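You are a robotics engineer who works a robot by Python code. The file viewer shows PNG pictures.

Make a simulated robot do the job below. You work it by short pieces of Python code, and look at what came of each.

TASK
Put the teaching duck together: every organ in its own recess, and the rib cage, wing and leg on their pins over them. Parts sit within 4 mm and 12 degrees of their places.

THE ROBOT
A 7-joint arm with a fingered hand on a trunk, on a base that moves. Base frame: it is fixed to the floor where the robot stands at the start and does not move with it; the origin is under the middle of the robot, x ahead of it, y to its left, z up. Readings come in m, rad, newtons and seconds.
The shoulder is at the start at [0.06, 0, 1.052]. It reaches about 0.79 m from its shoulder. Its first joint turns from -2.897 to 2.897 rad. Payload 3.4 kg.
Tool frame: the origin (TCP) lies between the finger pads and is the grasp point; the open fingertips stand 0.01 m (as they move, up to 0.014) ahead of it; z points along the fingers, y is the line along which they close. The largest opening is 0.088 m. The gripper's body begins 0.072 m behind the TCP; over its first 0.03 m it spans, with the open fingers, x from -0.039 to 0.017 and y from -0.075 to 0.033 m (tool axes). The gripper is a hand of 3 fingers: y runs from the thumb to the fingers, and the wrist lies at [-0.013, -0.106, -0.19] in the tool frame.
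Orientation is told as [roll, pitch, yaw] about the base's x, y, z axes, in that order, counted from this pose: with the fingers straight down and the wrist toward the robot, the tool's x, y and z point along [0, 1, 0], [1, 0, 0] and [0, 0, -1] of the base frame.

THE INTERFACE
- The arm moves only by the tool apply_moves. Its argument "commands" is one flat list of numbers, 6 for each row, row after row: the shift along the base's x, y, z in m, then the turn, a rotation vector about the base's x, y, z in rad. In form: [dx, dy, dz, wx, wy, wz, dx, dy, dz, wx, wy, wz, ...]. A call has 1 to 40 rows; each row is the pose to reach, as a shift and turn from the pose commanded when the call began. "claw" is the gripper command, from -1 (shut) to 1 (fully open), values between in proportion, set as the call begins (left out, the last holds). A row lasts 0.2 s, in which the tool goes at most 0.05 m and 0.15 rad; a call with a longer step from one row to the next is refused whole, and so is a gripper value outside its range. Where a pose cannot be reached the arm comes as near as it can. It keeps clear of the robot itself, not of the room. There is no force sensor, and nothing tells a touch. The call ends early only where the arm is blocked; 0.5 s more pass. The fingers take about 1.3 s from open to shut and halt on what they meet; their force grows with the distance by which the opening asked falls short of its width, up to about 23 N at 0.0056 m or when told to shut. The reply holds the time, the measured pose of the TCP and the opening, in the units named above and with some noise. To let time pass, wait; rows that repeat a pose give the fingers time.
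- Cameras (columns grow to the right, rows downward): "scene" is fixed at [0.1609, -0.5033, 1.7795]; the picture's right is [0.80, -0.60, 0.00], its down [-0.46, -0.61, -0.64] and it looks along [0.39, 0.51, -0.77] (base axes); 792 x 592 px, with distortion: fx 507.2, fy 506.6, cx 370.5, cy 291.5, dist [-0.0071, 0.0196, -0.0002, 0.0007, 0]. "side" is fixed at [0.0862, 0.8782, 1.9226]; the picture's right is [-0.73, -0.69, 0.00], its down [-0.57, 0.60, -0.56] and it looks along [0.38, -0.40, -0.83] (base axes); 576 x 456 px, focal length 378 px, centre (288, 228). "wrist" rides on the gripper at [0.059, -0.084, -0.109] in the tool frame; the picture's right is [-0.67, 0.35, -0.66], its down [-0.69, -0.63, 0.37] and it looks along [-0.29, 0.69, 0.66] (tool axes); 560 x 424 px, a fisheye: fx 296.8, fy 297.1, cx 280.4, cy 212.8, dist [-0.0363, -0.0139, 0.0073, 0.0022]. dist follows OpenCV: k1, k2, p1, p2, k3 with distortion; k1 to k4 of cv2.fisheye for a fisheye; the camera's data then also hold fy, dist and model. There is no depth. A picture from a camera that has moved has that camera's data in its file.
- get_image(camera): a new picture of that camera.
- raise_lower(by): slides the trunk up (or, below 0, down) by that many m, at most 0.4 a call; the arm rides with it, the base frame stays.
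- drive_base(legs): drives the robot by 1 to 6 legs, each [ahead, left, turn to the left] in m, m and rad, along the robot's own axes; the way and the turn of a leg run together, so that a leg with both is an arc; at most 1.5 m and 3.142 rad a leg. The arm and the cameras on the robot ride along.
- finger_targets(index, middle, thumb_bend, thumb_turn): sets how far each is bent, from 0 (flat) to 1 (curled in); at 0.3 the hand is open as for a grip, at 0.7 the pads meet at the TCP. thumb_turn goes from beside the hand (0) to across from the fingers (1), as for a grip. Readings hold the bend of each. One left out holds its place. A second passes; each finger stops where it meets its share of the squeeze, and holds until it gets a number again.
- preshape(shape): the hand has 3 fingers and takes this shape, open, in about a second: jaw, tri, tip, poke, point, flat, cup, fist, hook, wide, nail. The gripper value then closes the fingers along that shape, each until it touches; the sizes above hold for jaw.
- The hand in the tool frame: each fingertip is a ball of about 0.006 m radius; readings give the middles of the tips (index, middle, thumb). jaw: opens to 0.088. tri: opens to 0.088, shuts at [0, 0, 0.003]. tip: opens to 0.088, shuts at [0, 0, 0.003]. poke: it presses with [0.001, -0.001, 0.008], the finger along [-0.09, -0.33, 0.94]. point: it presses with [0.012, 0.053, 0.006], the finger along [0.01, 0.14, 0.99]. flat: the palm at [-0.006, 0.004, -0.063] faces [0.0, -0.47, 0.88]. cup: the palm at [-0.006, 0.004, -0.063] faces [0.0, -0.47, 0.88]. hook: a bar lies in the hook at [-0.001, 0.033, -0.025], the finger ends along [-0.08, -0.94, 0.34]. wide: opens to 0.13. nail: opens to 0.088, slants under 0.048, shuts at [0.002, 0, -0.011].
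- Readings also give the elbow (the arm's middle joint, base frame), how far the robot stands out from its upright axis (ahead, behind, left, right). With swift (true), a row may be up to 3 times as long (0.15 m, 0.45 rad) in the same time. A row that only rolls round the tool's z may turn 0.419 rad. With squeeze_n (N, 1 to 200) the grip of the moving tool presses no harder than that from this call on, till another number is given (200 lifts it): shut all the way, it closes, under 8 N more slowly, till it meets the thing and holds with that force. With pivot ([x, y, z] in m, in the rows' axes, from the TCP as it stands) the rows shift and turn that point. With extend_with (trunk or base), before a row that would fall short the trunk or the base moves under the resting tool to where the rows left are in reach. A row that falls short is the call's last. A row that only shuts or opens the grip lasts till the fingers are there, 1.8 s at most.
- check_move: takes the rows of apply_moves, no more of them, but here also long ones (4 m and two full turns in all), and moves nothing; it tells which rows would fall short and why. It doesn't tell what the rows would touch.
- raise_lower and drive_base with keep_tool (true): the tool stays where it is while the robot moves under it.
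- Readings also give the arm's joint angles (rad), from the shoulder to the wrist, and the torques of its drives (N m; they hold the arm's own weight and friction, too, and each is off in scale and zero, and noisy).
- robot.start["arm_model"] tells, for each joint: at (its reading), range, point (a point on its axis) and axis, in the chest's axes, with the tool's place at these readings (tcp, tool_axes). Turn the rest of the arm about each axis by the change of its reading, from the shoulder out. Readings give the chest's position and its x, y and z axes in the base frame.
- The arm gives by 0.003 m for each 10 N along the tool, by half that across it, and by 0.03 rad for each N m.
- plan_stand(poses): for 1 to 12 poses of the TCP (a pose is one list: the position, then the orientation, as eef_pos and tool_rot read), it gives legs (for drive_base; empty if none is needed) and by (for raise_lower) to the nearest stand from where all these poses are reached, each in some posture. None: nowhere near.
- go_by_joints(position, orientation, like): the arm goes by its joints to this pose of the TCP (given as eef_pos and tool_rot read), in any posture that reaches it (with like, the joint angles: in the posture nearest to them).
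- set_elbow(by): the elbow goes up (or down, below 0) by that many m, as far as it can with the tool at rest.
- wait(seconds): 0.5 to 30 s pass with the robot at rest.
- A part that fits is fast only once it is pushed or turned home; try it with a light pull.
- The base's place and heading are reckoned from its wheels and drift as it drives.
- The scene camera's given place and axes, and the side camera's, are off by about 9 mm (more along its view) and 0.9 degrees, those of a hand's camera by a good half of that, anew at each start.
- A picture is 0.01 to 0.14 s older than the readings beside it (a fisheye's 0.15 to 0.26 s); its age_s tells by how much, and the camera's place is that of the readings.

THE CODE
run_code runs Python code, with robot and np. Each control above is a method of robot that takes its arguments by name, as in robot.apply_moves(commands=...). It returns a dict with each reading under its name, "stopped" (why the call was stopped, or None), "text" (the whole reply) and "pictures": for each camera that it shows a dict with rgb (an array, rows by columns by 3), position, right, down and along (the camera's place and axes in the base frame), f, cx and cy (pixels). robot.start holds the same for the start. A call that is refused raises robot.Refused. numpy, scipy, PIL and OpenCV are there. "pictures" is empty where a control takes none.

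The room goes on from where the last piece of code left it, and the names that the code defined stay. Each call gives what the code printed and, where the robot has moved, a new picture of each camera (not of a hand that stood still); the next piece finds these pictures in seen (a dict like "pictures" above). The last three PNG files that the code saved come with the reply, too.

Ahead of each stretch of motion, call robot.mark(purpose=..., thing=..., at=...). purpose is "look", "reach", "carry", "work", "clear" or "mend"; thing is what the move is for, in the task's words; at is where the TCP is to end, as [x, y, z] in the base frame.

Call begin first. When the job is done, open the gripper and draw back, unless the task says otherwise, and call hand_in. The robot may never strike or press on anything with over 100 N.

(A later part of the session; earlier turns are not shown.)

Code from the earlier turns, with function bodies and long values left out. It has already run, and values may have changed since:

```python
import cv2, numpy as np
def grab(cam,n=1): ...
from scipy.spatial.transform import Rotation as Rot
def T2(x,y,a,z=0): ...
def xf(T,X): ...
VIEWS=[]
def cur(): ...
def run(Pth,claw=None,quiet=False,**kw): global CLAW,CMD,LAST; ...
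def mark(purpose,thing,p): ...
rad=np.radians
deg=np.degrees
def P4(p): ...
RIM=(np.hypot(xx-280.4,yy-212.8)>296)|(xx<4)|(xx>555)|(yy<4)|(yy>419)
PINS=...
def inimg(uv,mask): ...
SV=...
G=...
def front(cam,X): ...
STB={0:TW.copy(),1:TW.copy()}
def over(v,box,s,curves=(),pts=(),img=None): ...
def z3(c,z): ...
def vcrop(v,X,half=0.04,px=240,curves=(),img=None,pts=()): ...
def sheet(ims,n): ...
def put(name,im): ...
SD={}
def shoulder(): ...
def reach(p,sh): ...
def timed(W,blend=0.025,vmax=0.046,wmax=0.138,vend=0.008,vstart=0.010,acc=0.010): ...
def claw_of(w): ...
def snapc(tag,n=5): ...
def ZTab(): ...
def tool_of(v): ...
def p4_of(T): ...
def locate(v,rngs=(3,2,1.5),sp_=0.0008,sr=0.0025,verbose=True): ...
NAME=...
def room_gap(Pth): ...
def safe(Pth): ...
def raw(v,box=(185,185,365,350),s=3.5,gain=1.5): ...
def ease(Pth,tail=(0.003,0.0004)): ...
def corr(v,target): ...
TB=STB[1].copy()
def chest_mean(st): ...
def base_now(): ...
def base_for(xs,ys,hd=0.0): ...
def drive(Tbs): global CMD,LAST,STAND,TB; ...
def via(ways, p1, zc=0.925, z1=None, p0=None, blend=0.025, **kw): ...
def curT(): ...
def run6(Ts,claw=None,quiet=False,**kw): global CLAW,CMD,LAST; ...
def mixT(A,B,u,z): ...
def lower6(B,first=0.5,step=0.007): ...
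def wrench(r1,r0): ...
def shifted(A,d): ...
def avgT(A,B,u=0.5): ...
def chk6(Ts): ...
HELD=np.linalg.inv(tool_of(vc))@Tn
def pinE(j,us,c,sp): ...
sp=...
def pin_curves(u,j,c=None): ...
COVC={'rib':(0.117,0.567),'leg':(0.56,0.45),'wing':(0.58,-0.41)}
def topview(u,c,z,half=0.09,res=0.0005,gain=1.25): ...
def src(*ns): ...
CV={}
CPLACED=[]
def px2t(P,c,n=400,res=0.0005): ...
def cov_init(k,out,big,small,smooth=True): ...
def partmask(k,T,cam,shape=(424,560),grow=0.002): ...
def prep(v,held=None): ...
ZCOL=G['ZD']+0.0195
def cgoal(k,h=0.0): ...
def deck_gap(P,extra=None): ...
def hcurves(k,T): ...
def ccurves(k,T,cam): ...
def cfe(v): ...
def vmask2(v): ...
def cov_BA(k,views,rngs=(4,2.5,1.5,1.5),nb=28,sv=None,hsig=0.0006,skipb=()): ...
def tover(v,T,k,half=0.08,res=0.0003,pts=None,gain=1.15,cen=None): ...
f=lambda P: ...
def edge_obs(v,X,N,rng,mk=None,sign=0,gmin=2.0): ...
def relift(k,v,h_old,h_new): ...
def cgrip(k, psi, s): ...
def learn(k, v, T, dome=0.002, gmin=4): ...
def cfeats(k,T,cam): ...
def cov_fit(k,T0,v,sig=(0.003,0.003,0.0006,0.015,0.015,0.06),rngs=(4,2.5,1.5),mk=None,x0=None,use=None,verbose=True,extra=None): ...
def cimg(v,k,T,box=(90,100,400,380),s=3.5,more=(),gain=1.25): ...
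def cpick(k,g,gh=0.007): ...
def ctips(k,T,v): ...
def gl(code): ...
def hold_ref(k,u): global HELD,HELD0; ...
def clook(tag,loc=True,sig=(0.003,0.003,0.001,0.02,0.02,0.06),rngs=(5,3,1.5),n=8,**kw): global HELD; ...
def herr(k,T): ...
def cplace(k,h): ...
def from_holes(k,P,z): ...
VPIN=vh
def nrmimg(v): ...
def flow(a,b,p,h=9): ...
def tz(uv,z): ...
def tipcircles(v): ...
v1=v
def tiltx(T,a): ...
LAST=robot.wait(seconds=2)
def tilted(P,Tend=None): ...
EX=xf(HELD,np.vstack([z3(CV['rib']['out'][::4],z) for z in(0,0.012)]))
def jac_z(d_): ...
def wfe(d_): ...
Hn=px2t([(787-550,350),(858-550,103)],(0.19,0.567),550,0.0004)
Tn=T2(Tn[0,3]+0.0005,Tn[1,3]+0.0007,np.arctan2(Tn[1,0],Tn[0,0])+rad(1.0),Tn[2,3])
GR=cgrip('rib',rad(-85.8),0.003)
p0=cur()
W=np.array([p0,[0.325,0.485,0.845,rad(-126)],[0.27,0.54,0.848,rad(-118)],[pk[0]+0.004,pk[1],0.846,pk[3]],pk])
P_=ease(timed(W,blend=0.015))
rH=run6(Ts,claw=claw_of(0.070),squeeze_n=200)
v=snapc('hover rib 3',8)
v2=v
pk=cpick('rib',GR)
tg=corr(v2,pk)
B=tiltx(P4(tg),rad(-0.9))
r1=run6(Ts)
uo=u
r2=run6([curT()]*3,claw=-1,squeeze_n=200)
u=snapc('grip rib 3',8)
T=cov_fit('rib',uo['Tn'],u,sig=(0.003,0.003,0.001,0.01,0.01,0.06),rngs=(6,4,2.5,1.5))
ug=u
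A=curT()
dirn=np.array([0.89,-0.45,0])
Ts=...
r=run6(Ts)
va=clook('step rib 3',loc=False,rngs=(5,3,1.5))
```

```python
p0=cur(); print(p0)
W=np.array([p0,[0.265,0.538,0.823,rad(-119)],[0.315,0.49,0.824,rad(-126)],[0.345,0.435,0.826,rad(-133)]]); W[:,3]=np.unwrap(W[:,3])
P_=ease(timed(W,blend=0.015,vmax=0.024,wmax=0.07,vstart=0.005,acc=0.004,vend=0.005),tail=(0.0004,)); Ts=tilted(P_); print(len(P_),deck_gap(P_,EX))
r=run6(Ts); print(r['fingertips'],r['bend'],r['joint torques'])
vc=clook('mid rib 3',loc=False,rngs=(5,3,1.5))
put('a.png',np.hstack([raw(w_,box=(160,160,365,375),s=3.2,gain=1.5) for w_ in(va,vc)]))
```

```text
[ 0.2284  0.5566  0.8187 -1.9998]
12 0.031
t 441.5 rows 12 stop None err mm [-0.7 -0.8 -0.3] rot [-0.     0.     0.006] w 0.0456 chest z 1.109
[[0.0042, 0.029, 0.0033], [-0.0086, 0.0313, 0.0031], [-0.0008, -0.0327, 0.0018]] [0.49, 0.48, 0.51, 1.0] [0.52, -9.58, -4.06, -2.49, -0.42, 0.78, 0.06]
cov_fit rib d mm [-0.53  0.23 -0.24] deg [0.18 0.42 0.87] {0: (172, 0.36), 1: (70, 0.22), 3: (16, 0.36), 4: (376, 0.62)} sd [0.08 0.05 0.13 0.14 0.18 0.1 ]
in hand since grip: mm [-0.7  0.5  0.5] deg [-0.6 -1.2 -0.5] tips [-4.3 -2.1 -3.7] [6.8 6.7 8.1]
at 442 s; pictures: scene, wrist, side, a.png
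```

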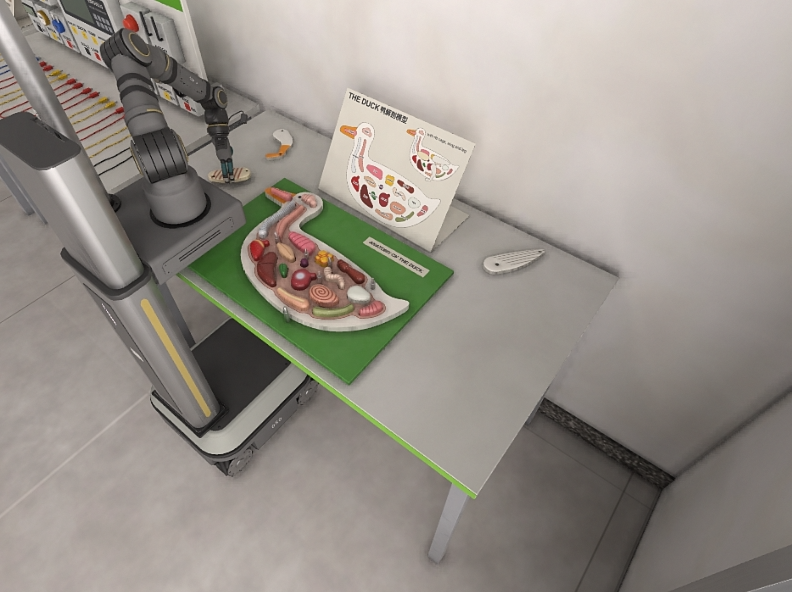

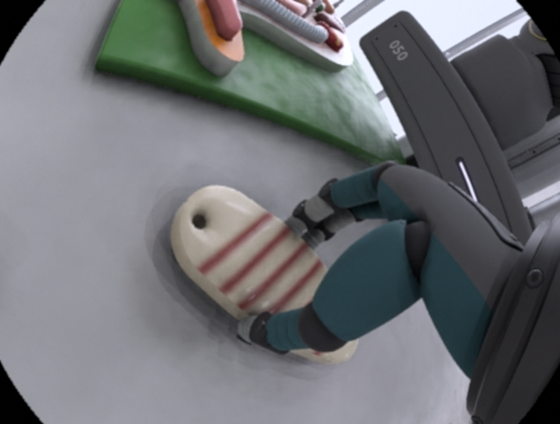

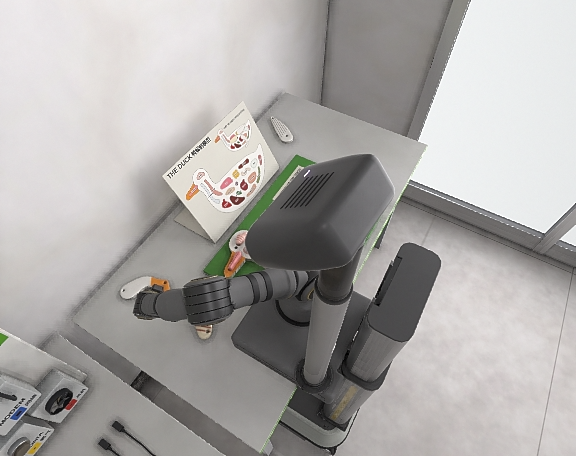

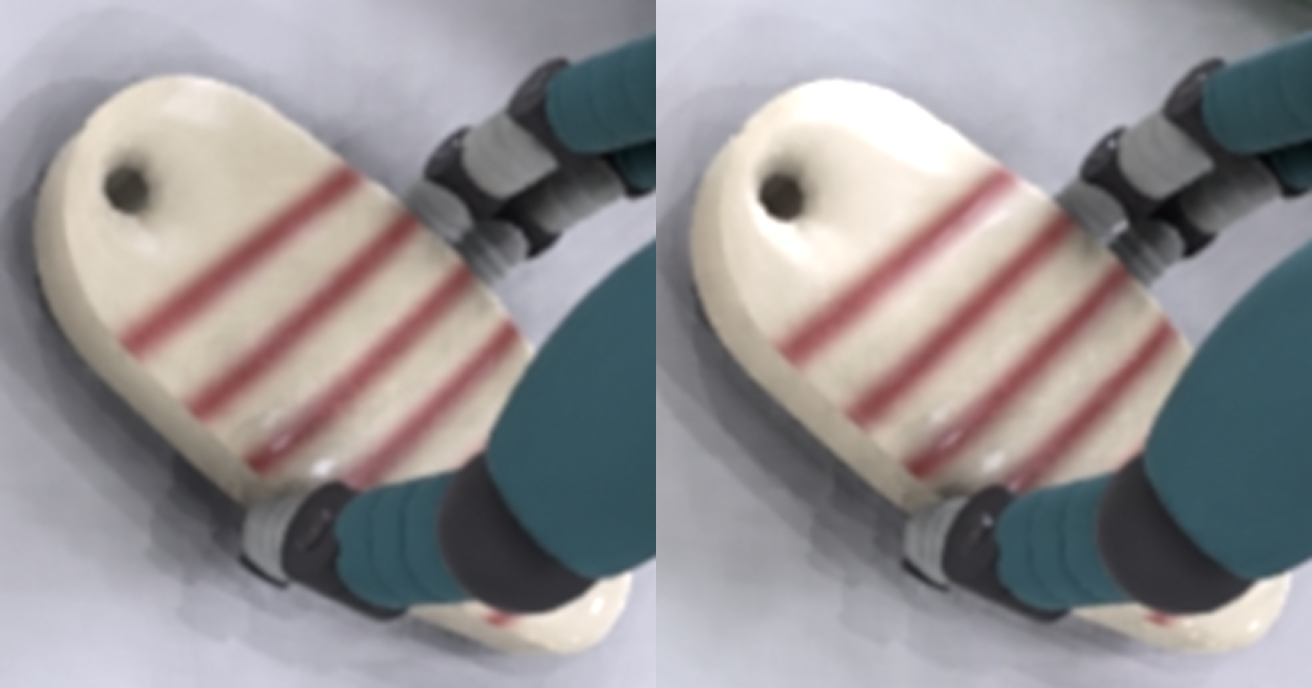

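```python
def cplace6(k,h,level=0.5):
    # tool pose that puts the held cover over its pins; only part of the measured in-hand tilt is taken out
    Hh=HELD.copy(); rv=Rot.from_matrix(HELD[:3,:3]@HELD0[:3,:3].T).as_rotvec(); Hh[:3,:3]=Rot.from_rotvec(rv*[level,level,1]).as_matrix()@HELD0[:3,:3]
    return cgoal(k,h)@np.linalg.inv(Hh)
Te=cplace6('rib',0.0235); pl=p4_of(Te); p0=cur(); print(pl,deg(Rot.from_matrix(P4(pl)[:3,:3].T@Te[:3,:3]).as_rotvec()))
W=np.array([p0,[0.355,0.385,0.868,rad(-140)],[0.358,0.28,0.880,rad(-153)],[0.318,0.14,0.892,rad(-173)],[pl[0]+0.010,pl[1]+0.008,0.894,pl[3]],pl]); W[:,3]=np.unwrap(W[:,3])
P_=ease(timed(W,blend=0.02,vmax=0.030,wmax=0.085,vstart=0.005,acc=0.005,vend=0.005),tail=(0.0015,0.0003)); Ts=tilted(P_,Te); print(len(P_),deck_gap(P_,EX),room_gap(P_)); assert chk6(Ts).startswith('every')
def pin_clear(Ts,k):
    m=1
    for T in Ts:
        Tp_=T@HELD
        for j,c_ in PINS.items():
            q=xf(np.linalg.inv(Tp_),np.array([[*c_,G['ZD']+0.0375]]))[0]; m=min(m,np.hypot(max(0,SD[k](q[None,:2])[0]-0.004),max(0,-q[2])))
    return round(m*1e3,1)
print('pin clearance',pin_clear(Ts,'rib'))
rh=run6(Ts); print(rh['fingertips'],rh['bend']); assert rh['width']>0.03
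v=clook('hover rib pins 2'); print(*herr('rib',v['Tn'])); vh=v
pc=sum([pin_curves(v,j) for j in PINS],[])
put('a.png',cimg(v,'rib',v['Tn'],box=(100,100,420,400),s=3.5,more=pc,gain=1.1))
```

```text
[0.2225 0.0527 0.8857 3.05  ] [-0.3875  0.922  -0.0031]
22 0.07 (np.float64(0.08356157663321259), np.float64(0.19006600100887433))
pin clearance 4.9
t 446.9 rows 22 stop None err mm [ 0.4  0.1 -1.2] rot [ 0.004  0.003 -0.002] w 0.0452 chest z 1.1094
[[0.0042, 0.029, 0.0033], [-0.0086, 0.0313, 0.0031], [-0.0008, -0.0327, 0.0018]] [0.5, 0.48, 0.51, 1.0]
cov_fit rib d mm [ 0.24  0.21 -2.09] deg [ 4.53 -0.27 -0.68] {0: (168, 0.28), 1: (71, 0.26), 3: (16, 0.31), 4: (390, 0.64)} sd [0.08 0.06 0.14 0.13 0.19 0.1 ]
locate n 35 med 0.070 vs readings mm [-0.   0.1 -0.5] mrad [0.3 0.  0.4] sd mm [0.76 0.83 0.45]
in hand since grip: mm [-2.2  0.3  2.5] deg [-0.7 -5.7  0.1] tips [-4.1 -1.9 -3.9] [ 9.6  8.4 10.6]
holes-pins mm [[1.2, 1.5], [-0.2, 1.6]] over collar [24.8 15.3] tilt [5.4 0. ]
at 447 s; pictures: scene, wrist, side, a.png
```

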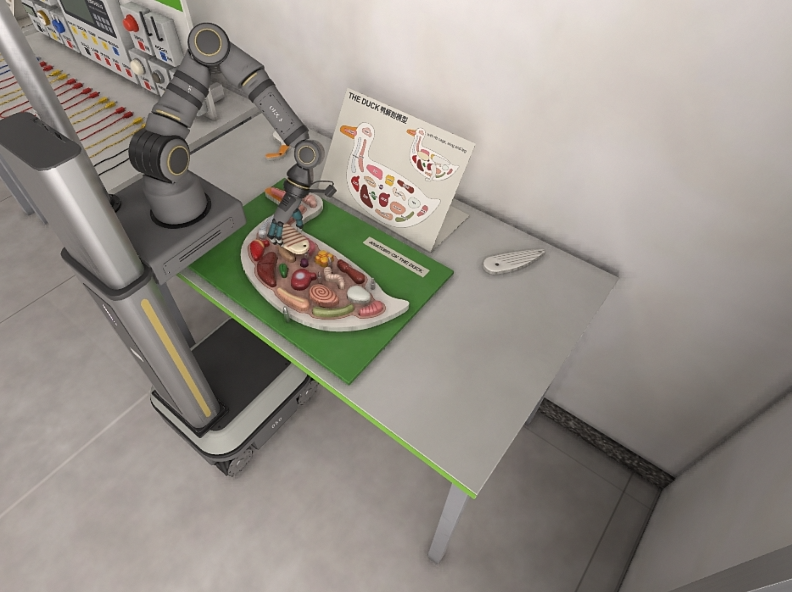

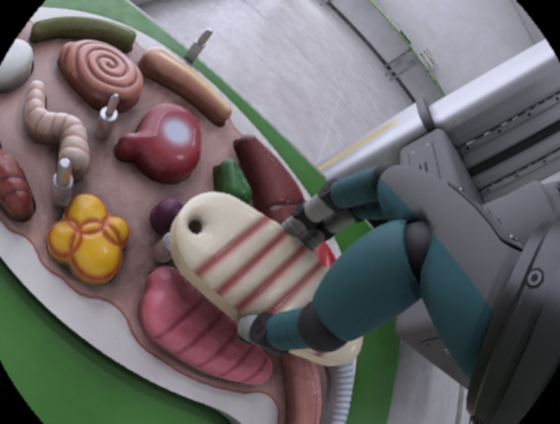

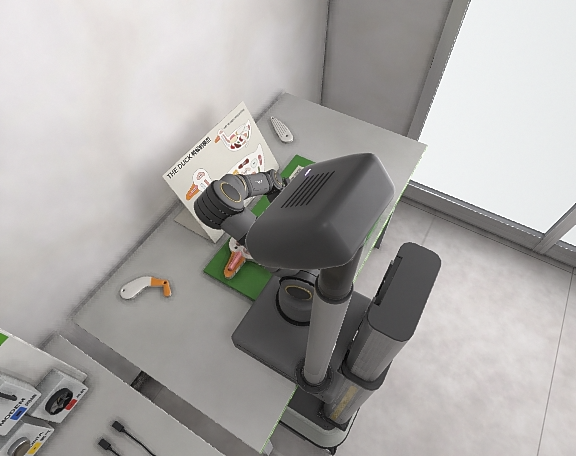

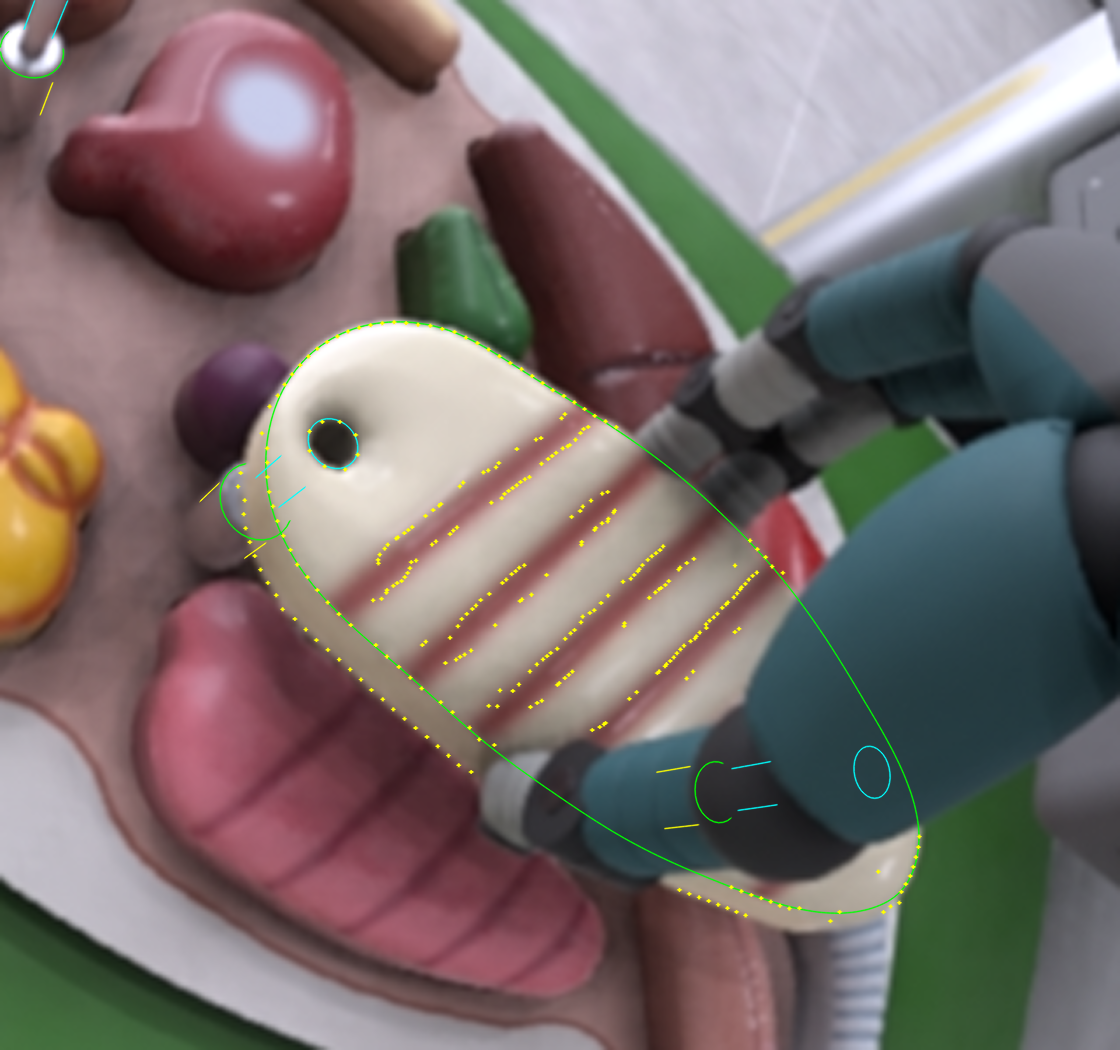

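```python
T1=vh['Tn'].copy()
T2_=cov_fit('rib',T1,vh,sig=(0.004,0.004,0.003,0.08,0.08,0.06),rngs=(2.5,1.5,1.5)); print(*herr('rib',T2_))
T3_=cov_fit('rib',T2_,vh,sig=(0.004,0.004,0.003,0.08,0.08,0.06),rngs=(1.5,1.5),use=(0,1,2,3)); print(*herr('rib',T3_))
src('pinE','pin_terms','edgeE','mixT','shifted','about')
for u_ in(VPIN,vh):
    for j in('rib1','rib2','leg1','wing1'):
        try:
            c0=np.array(PINS[j]); gs=np.arange(-0.002,0.00201,0.00025); E=np.array([[pinE(j,[u_],c0+[a,b],sp) for b in gs] for a in gs]); a,b=np.unravel_index(np.nanargmax(E),E.shape); print(u_['tag'],j,'best shift mm',gs[a]*1e3,gs[b]*1e3,round(float(E.max()),2),round(float(E[8,8]),2))
        except Exception as e_: print(j,e_)
```

```text
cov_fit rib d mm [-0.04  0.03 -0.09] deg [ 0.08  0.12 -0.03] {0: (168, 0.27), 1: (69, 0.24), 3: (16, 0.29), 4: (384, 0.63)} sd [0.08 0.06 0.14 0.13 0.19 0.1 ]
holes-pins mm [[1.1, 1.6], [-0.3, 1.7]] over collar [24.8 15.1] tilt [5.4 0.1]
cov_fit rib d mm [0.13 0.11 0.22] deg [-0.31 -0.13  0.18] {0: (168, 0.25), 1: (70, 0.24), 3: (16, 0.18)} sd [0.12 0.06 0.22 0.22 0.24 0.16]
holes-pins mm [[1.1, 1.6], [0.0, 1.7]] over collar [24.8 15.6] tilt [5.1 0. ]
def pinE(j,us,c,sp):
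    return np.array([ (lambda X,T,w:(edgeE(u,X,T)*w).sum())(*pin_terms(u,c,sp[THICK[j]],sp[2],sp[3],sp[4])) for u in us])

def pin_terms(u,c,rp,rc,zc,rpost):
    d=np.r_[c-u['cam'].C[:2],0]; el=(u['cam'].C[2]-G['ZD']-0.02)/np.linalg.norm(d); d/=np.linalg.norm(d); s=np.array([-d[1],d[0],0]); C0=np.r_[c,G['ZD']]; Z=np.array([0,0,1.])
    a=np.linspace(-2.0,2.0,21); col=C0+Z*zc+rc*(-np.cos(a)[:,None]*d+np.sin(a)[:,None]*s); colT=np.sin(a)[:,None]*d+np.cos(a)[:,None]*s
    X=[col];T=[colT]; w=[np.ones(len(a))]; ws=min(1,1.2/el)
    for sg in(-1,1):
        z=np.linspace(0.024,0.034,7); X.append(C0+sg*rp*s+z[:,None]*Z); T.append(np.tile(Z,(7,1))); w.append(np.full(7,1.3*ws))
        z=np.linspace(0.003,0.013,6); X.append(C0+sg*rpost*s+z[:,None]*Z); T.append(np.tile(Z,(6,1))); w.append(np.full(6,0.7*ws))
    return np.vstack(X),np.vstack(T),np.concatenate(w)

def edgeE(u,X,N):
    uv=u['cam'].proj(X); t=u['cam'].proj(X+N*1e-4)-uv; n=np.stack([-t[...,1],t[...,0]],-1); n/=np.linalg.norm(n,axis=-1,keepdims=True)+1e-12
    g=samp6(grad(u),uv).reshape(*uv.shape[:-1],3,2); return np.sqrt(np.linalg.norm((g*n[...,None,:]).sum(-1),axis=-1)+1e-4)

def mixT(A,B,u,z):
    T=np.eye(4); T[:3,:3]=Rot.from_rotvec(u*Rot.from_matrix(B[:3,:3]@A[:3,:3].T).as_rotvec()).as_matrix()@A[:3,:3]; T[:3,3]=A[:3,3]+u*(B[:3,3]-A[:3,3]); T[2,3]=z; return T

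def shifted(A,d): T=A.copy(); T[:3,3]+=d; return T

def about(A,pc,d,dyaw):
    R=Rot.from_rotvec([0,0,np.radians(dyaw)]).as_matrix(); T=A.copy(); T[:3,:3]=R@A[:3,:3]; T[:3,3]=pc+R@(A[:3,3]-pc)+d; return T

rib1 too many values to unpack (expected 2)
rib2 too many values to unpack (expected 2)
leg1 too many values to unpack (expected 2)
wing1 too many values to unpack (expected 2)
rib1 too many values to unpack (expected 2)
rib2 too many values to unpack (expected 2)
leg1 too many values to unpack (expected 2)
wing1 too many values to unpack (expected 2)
at 447 s; pictures: none, as the robot has not moved
```

```python
def pin_shift(u_,j,r=0.002):
    c0=np.array(PINS[j]); gs=np.arange(-r,r+1e-6,0.00025); E=np.array([[pinE(j,[u_],c0+[a,b],sp)[0] for b in gs] for a in gs]); a,b=np.unravel_index(np.nanargmax(E),E.shape)
    return np.array([gs[a],gs[b]]),float(E.max()),float(E[len(gs)//2,len(gs)//2])
for u_,js in((VPIN,('rib1','rib2','leg1','wing1','leg2')),(vh,('leg1','wing1','leg2'))):
    for j in js: d_,e1,e0=pin_shift(u_,j); print(u_['tag'],j,(d_*1e3).round(2),round(e1,1),round(e0,1))
put('a.png',sheet([vcrop(u_,[*PINS[j],G['ZD']+0.02],0.022,330,pin_curves(u_,j)) for u_,j in((VPIN,'rib1'),(VPIN,'rib2'),(VPIN,'leg1'),(VPIN,'wing1'),(vh,'leg2'),(vh,'rib2'),(vh,'leg1'),(vh,'wing1'))],4))
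print(tool_of(vh)[:3,3],cur(),np.linalg.inv(TB)@np.r_[LAST['eef_pos'],1])
```

```text
hover rib pins rib1 [-0.25  0.  ] 17.1 16.6
hover rib pins rib2 [-0.75  0.25] 20.3 18.4
hover rib pins leg1 [-0.75  0.25] 28.9 25.5
hover rib pins wing1 [-1.  0.] 18.4 13.3
hover rib pins leg2 [0. 1.] 19.4 17.2
hover rib pins 2 leg1 [-0.5 -0.5] 28.6 26.7
hover rib pins 2 wing1 [-0.5 -0.5] 17.4 16.1
hover rib pins 2 leg2 [0.25 0.  ] 20.0 20.0
[0.2227 0.0527 0.8844] [0.2225 0.0527 0.8857 3.05  ] [0.2229 0.0527 0.8845 1.    ]
at 447 s; pictures: a.png
```

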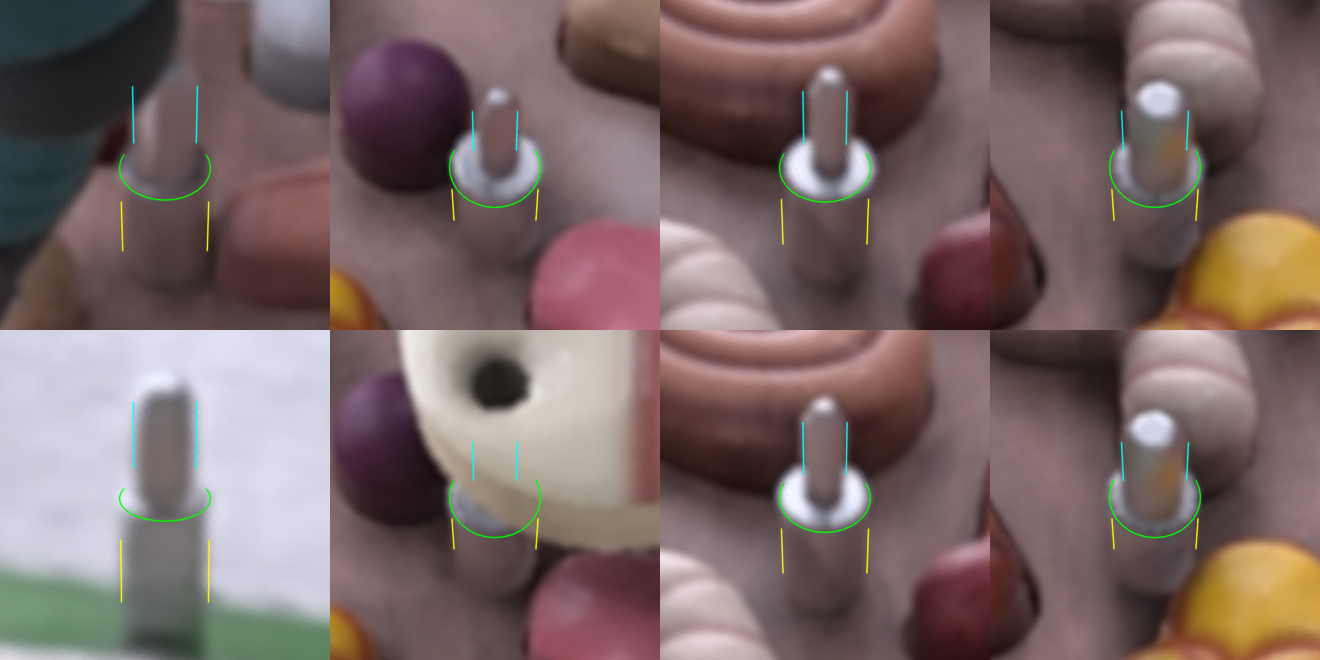

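```python
def seat_rows(k,v,Tn,hs,us,shift=(0,0),level=1.0):
    A=curT(); Tg=cgoal(k,0); Tg[:2,3]+=shift; Hm=np.linalg.inv(tool_of(v))@Tn; e=tool_of(v)[:3,3]-A[:3,3]; Rerr=A[:3,:3]@tool_of(v)[:3,:3].T; Ts=[]
    rv=Rot.from_matrix(Tg[:3,:3]@Tn[:3,:3].T).as_rotvec()*[level,level,1]; cH=np.r_[CV[k]['holes'].mean(0),0]; c0=xf(Tn,cH[None])[0]; c1=xf(Tg,cH[None])[0]
    for h,u in zip(hs,us):
        P=np.eye(4); P[:3,:3]=Rot.from_rotvec(rv*u).as_matrix()@Tn[:3,:3]; c=c0+u*(c1-c0); c[2]=ZCOL+h; P[:3,3]=c-P[:3,:3]@cH
        T=P@np.linalg.inv(Hm); T[:3,3]-=e*[1-0.35*u,1-0.35*u,1]; T[:3,:3]=Rerr@T[:3,:3]; Ts.append(T)
    return Ts
Tn=avgT(T2_,T3_); Ts=seat_rows('rib',vh,Tn,[0.019,0.0165,0.0125,0.0075,0.003,0.0013,0.001],[0.55,0.9,1,1,1,1,1],shift=(-0.0004,-0.0003))
for T in Ts: print(T[:3,3].round(4),end=' ')
assert chk6(Ts).startswith('every'); mark('carry','rib cage',Ts[-1][:3,3]); r=run6(Ts); print(r['fingertips'],wrench(r,rh)[0])
v=clook('in rib',sig=(0.003,0.003,0.003,0.06,0.06,0.06),rngs=(7,5,3,1.5)); print(*herr('rib',v['Tn'])); vi=v
put('a.png',cimg(v,'rib',v['Tn'],box=(130,150,400,390),s=3.5,gain=1.1))
```

```text
[0.2221 0.0522 0.8849] [0.2218 0.0519 0.8825] [0.2217 0.0518 0.8785] [0.2217 0.0518 0.8735] [0.2217 0.0518 0.869 ] [0.2217 0.0518 0.8673] [0.2217 0.0518 0.867 ] t 448.9 rows 7 stop None err mm [-1.2 -0.  -1.2] rot [-0.002  0.003 -0.001] w 0.0451 chest z 1.1094
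[[0.0042, 0.029, 0.0033], [-0.0085, 0.0302, 0.0033], [0.0002, -0.0325, 0.0022]] [-0.8  1.3  1.4]
cov_fit rib d mm [-0.02 -0.48  0.03] deg [ 0.93 -0.31 -0.51] {0: (171, 0.33), 1: (71, 0.2), 3: (9, 0.48), 4: (404, 0.62)} sd [0.08 0.05 0.14 0.14 0.2  0.11]
locate n 32 med 0.119 vs readings mm [ 0.4  0.4 -0.5] mrad [ 0.8 -1.3  0.9] sd mm [0.76 0.74 0.38]
in hand since grip: mm [-2.   0.2  2.5] deg [-0.5 -6.6  0.7] tips [-4.2 -2.9 -4.1] [ 9.8  8.3 10.2]
holes-pins mm [[-0.3, -0.2], [-1.1, -0.5]] over collar [1.6 0.4] tilt [ 0.7 -0.3]
at 449 s; pictures: scene, wrist, side, a.png
```

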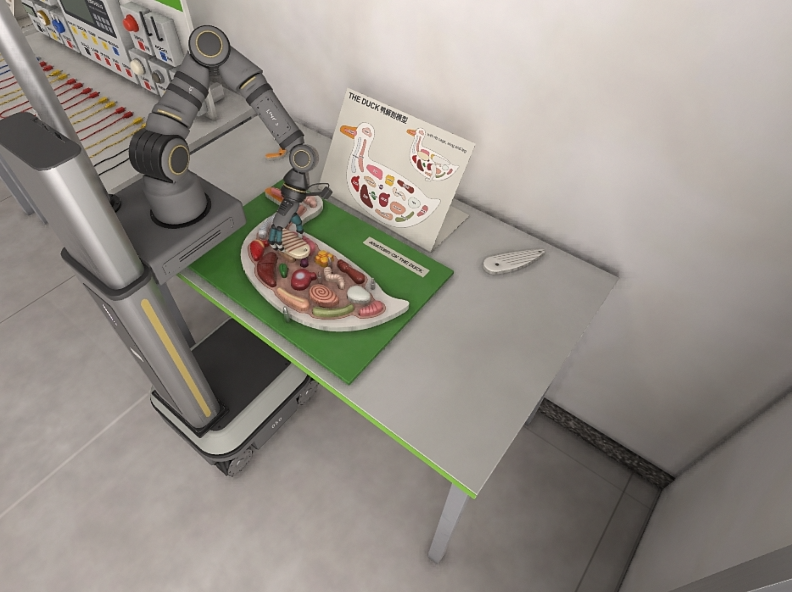

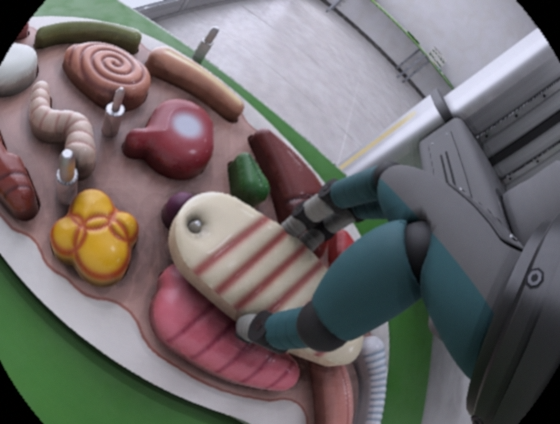

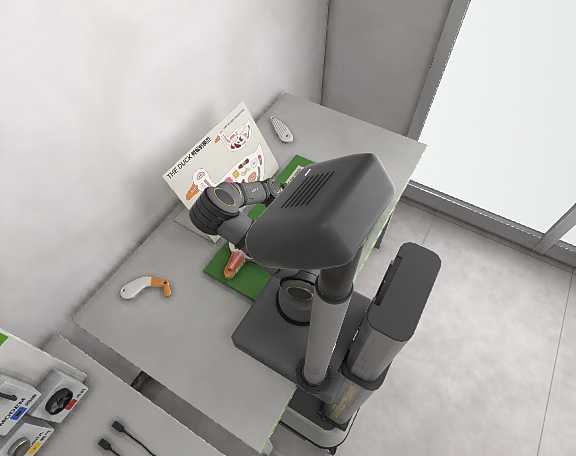

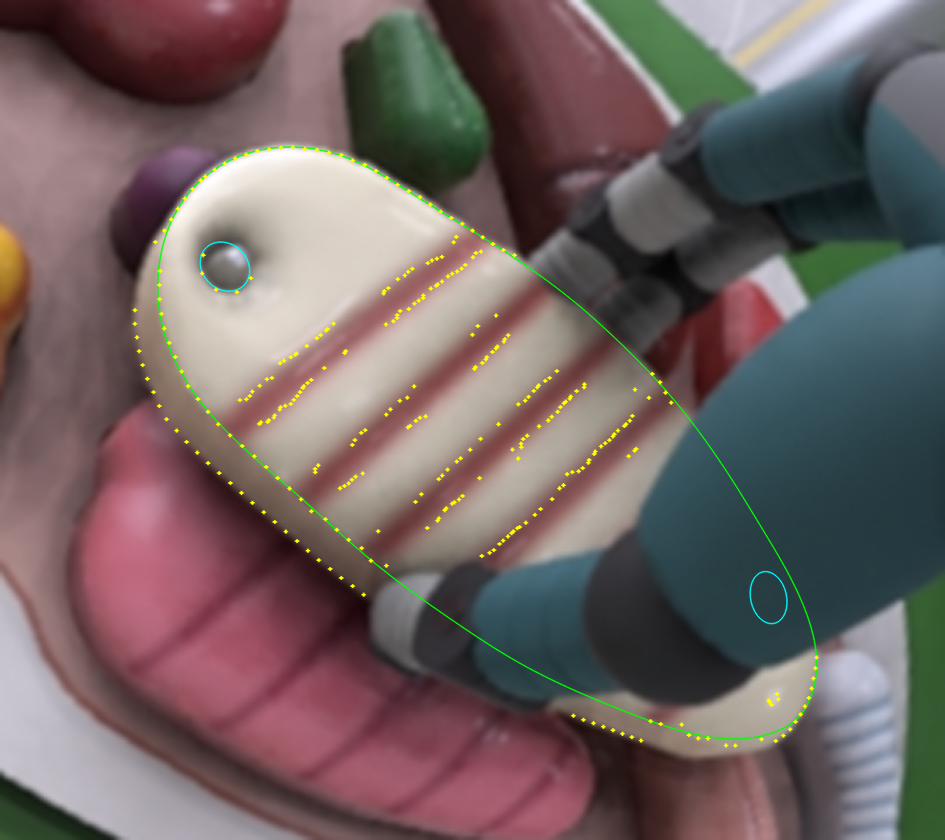

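```python
def crelease(k,w,up=0.045):
    A=curT(); B=P4(p4_of(A)); Ts=[mixT(A,B,u,A[2,3]+z) for u,z in((0,0),(0,0.0),(0,0.006),(0.2,0.018),(0.7,up-0.012),(1,up-0.002),(1,up))]
    mark('clear',NAME[k],Ts[-1][:3,3]); return run6(Ts,claw=claw_of(w))
def cseat(k,tag=None):
    CV[k]['T']=cgoal(k); v=snapc(tag or 'seat '+k,8); prep(v); locate(v,verbose=False); prep(v); locate(v,(1.5,))
    T=cov_fit(k,cgoal(k),v,sig=(0.002,0.002,0.004,0.05,0.05,0.03),rngs=(5,3,1.5),use=(0,1)); print(*herr(k,T)); return v
r=crelease('rib',0.070,0.048); CPLACED.append('rib'); K=None
v=cseat('rib'); vs=v; put('a.png',cimg(v,'rib',v['Tn'],box=(110,170,370,400),s=4,gain=1.1))
```

```text
t 451.4 rows 7 stop None err mm [-0.2 -1.  -1.8] rot [ 0.002  0.    -0.001] w 0.0703 chest z 1.1094
locate n 80 med 0.052 vs readings mm [ 0.4 -0.1 -1. ] mrad [-0.6 -1.1  0.6] sd mm [0.74 0.73 0.31]
cov_fit rib d mm [-0.04 -1.06  0.36] deg [-0.51  0.08  0.81] {0: (201, 0.16), 1: (80, 0.14)} sd [0.17 0.09 0.42 0.4  0.36 0.3 ]
holes-pins mm [[-0.8, -1.1], [0.7, -1.3]] over collar [-0.1  0.8] tilt [-0.5  0.1]
at 451 s; pictures: scene, wrist, side, a.png
```

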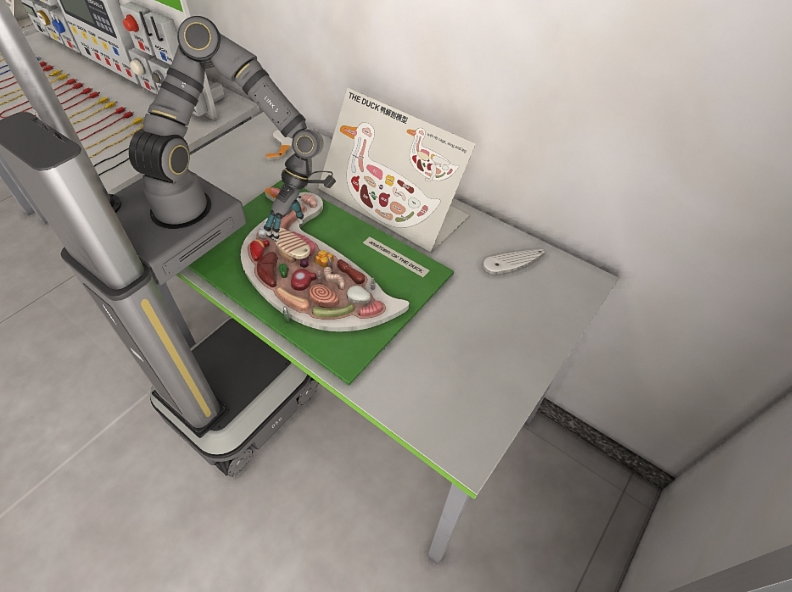

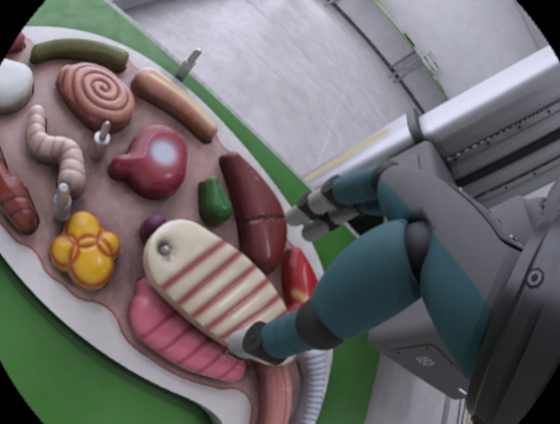

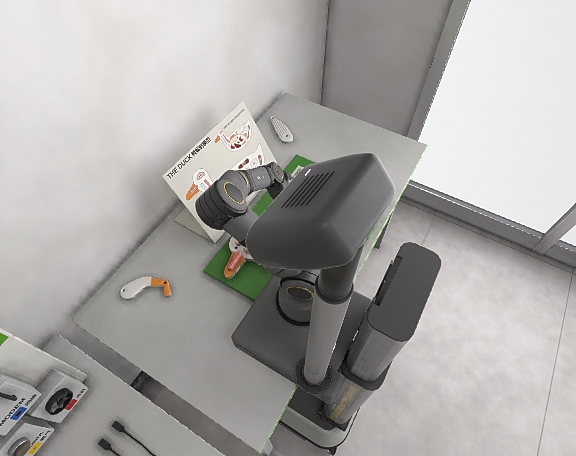

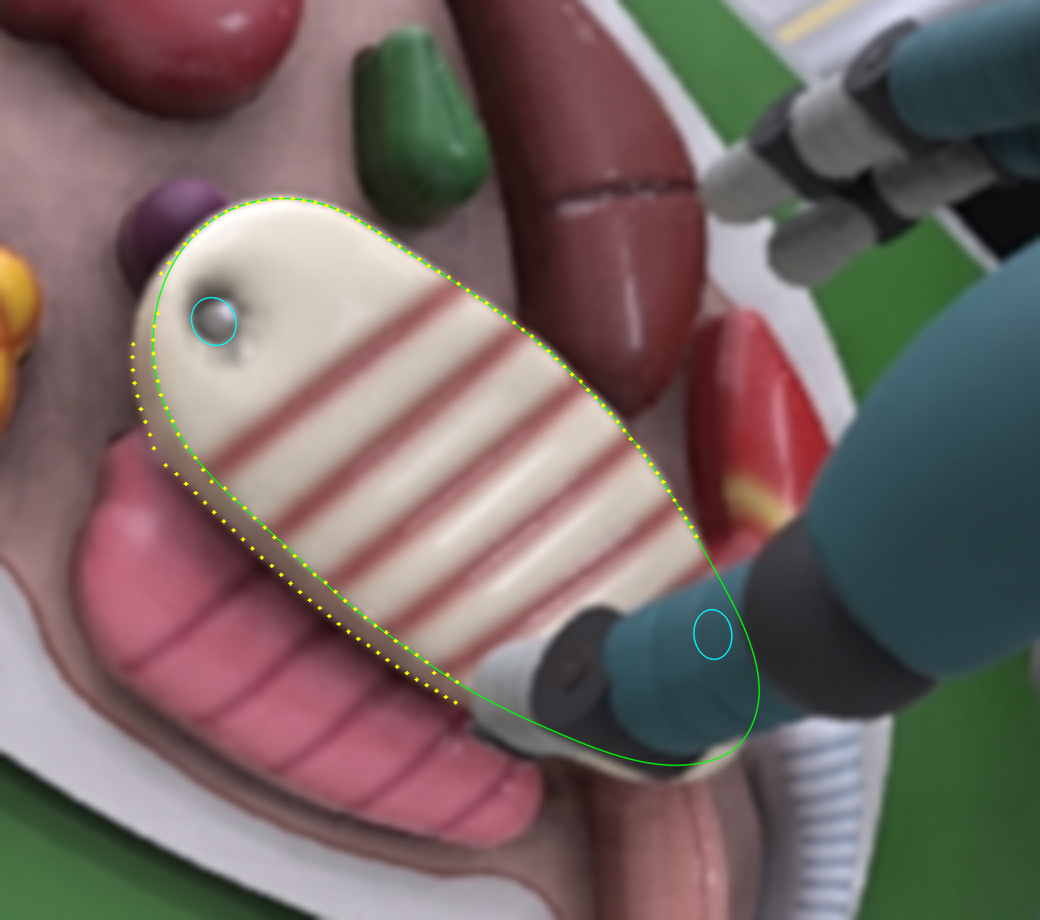

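```python
c=COVC['wing']; pd=grab('side',8); ps=grab('scene',8)
sv4=dict(tag='side4',img=pd['f32'],rgb=pd['rgb'],cam=SV[1]['cam'],kind=SV[1]['kind']); sc4=dict(tag='scene4',img=ps['f32'],rgb=ps['rgb'],cam=SV[0]['cam'],kind=SV[0]['kind'])
cov_init('wing',px2t([(292,40),(299,62),(290,120),(271,190),(248,245),(218,297),(180,335),(140,348),(103,338),(84,310),(86,275),(107,238),(146,185),(190,128),(240,77),(270,48)],c),*px2t([(148,289),(278,67)],c))
CV['wing']['h0']=0.0112; CV['wing']['hz']=np.array([0.012,0.0118]); CV['wing']['rh']=np.array([0.0046,0.0036])
WV=[w_ for w_ in VIEWS if 'hm' in w_ and front(w_['cam'],CV['wing']['T'][None,:3,3])[0] and inimg(w_['cam'].proj(xf(CV['wing']['T'],z3(CV['wing']['out'],0.011))),w_['hm']|RIM).mean()>0.5]
WV.sort(key=lambda w_:np.linalg.norm(w_['cam'].C-CV['wing']['T'][:3,3])); print([(w_['i'],round(np.linalg.norm(w_['cam'].C-CV['wing']['T'][:3,3]),2)) for w_ in WV[:8]])
put('a.png',sheet([tover(w_,CV['wing']['T'],'wing',half=0.10,res=0.0005,gain=1.0) for w_ in [sc4,sv4]+WV[:4]],3))
print(CV['wing']['T'][:3,3],CV['wing']['holes'],cgoal('wing')[:3,3],deg(np.arctan2(cgoal('wing')[1,0],cgoal('wing')[0,0])))
for psi in(56,58,60,62,64):
    for s in(-0.002,0.002,0.006): g=cgrip('wing',rad(psi),s); print(psi,s,'w %.1f'%(g['w']*1e3),'dy %.1f'%(g['dy']*1e3),g['ang'].round(0))
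print(base_now(),shoulder(),cur())
```

```text
[(28, np.float64(0.33)), (27, np.float64(0.34)), (23, np.float64(0.42)), (22, np.float64(0.43)), (10, np.float64(0.52)), (9, np.float64(0.52)), (130, np.float64(0.53)), (131, np.float64(0.53))]
[ 0.5739 -0.4076  0.8008] [[-0.0384  0.0236]
 [ 0.0726 -0.0414]] [ 0.247  -0.1081  0.8523] -53.7020556602941
56 -0.002 w 58.8 dy 0.5 [-2. -2. -8.]
56 0.002 w 59.5 dy 0.5 [-2. -2. -7.]
56 0.006 w 60.1 dy 0.5 [-3. -2. -6.]
58 -0.002 w 58.6 dy 1.0 [-4. -4. -6.]
58 0.002 w 59.3 dy 1.0 [-4. -4. -5.]
58 0.006 w 60.0 dy 1.1 [-5. -4. -5.]
60 -0.002 w 58.5 dy 1.5 [-6. -6. -4.]
60 0.002 w 59.2 dy 1.5 [-6. -6. -4.]
60 0.006 w 59.9 dy 1.6 [-7. -6. -3.]
62 -0.002 w 58.5 dy 2.0 [-8. -8. -3.]
62 0.002 w 59.3 dy 2.0 [-9. -8. -2.]
62 0.006 w 60.0 dy 2.1 [-9. -8. -1.]
64 -0.002 w 58.6 dy 2.5 [-10. -10.  -1.]
64 0.002 w 59.4 dy 2.5 [-11. -10.  -0.]
64 0.006 w 60.1 dy 2.6 [-11. -10.   1.]
[[ 1.     -0.0024  0.      0.0242]
 [ 0.0024  1.      0.      0.285 ]
 [ 0.      0.      1.      0.    ]
 [ 0.      0.      0.      1.    ]] [0.0855 0.2851 1.1097] [0.2217 0.0518 0.915  3.0624]
at 451 s; pictures: a.png
```

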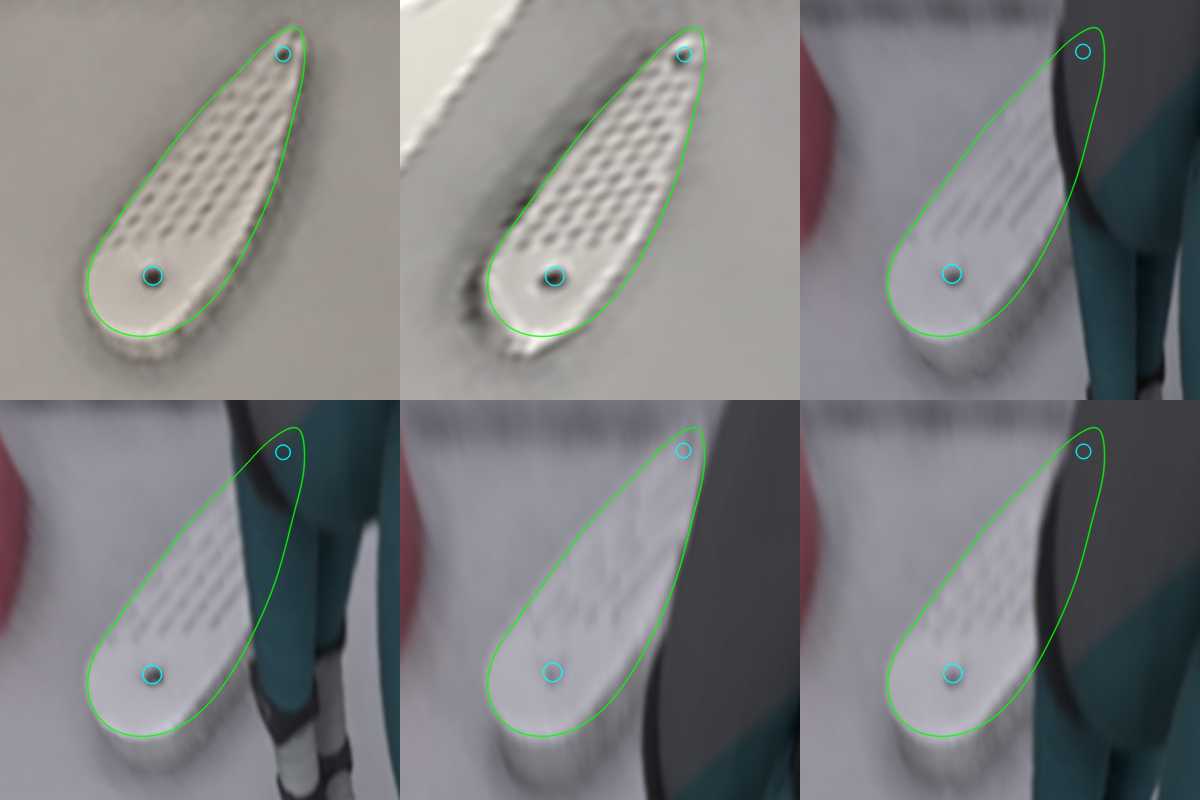

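```python
for st in sorted(STB): 
    try: print(st,(np.linalg.inv(STB[st])@chest_mean(st))[:3,3].round(3))
    except Exception as e_: print(st,e_)
GR=cgrip('wing',rad(56),0.001); pk=cpick('wing',GR); pk[2]=0.836; mark('reach','wing',pk)
r=drive([base_for(-0.075,0.03),base_for(-0.075,-0.30),base_for(0.048,-0.30)]); print(cur())
```

```text
numpy/_core/fromnumeric.py:3860: RuntimeWarning: Mean of empty slice.
  return _methods._mean(a, axis=axis, dtype=dtype,
numpy/_core/_methods.py:144: RuntimeWarning: invalid value encountered in scalar divide
  ret = ret.dtype.type(ret / rcount)
0 Value after * must be an iterable, not numpy.float64
1 [-0.182 -0.25   1.112]
2 [ 0.014 -0.288  1.111]
3 [-0.159  0.221  1.108]
4 [0.024 0.285 1.109]
legs [[-0.16, -0.255, -0.002], [0.0, -0.33, 0.0], [0.123, 0.0, 0.0]] stop None t 456.2 ride-along vs reading mm [-0.7 -0.9 -1.2] [0.36, 0.277, 0.276, 0.319]
shoulder [ 0.0456 -0.3021  1.109 ]
[ 0.179  -0.5371  0.915   3.0503]
at 456 s; pictures: scene, wrist, side
```

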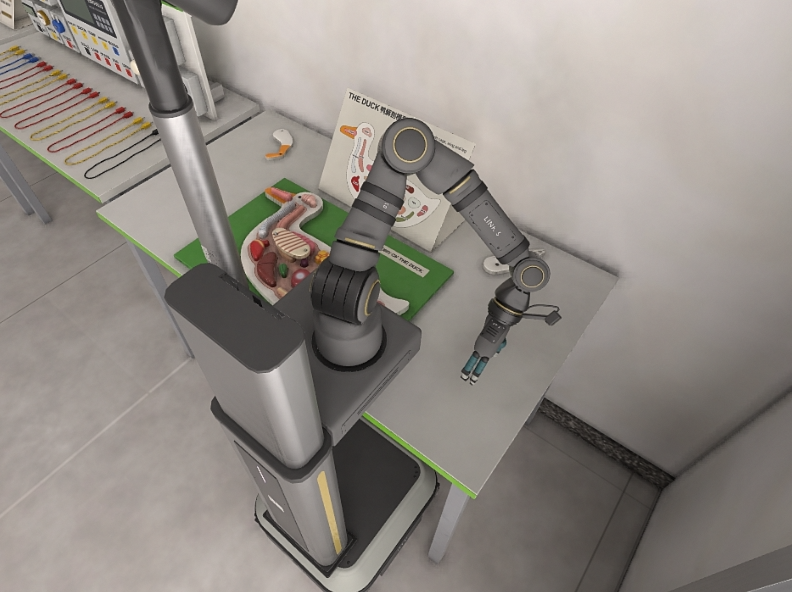

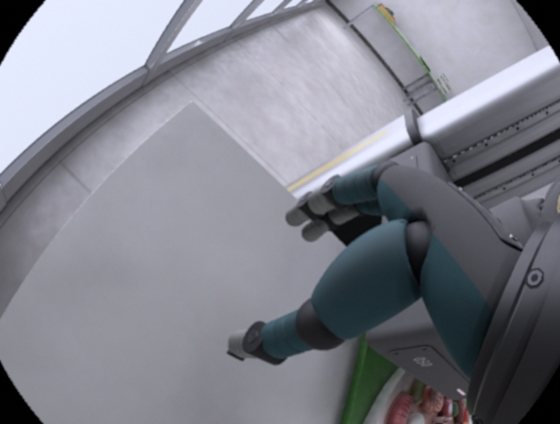

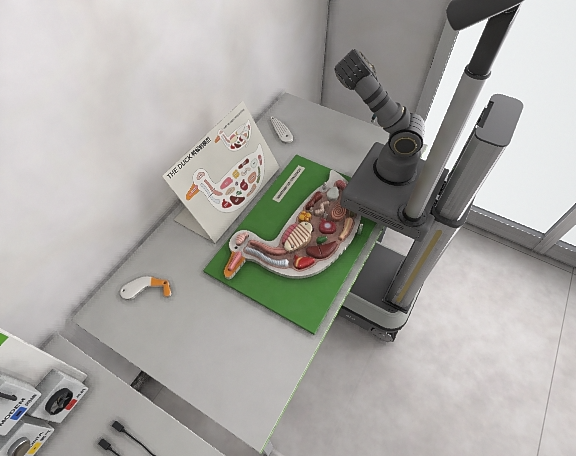

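```python
K='wing'; pk[2]=0.842
P_=ease(via([(0.27,-0.55,-125),(0.38,-0.535,-62),(0.485,-0.48,0)],pk,zc=0.915,z1=0.86,wmax=0.145)); print(len(P_),room_gap(P_),deck_gap(P_),[round(reach(p,shoulder())[0],2) for p in P_[::3]]); safe(P_)
mark('reach','wing',pk); rH=run(P_,claw=claw_of(0.072)); print(rH['fingertips'])
v=snapc('hover wing',10); prep(v); w0=v
put('a.png',over(v,(110,150,430,424),3.5,[(xf(CV['wing']['T'],z3(CV['wing']['out'],0.0112)),(0,255,0),True)]+hcurves('wing',CV['wing']['T']),img=np.clip(v['img']*1.3,0,255).astype(np.uint8)))
put('b.png',topview(v,CV['wing']['T'][:2,3],0.812,half=0.10,res=0.0002,gain=1.3))
```

```text
35 (np.float64(0.14596056266058657), np.float64(0.07907167829910991)) 0.098 [np.float64(0.33), np.float64(0.33), np.float64(0.32), np.float64(0.31), np.float64(0.31), np.float64(0.31), np.float64(0.32), np.float64(0.35), np.float64(0.4), np.float64(0.45), np.float64(0.51), np.float64(0.52)]
t 463.4 rows 35 stop None err mm [ 0.1  0.2 -0.9] rot [-0.004 -0.001 -0.004] w 0.0719 q [0.218, 1.145, -0.298, 1.096, -2.047, -1.059, 1.189] chest z 1.1092
[[0.0044, 0.0418, 0.0026], [-0.0079, 0.0422, 0.0024], [0.0003, -0.0417, 0.0023]]
at 463 s; pictures: scene, wrist, side, a.png, b.png
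```

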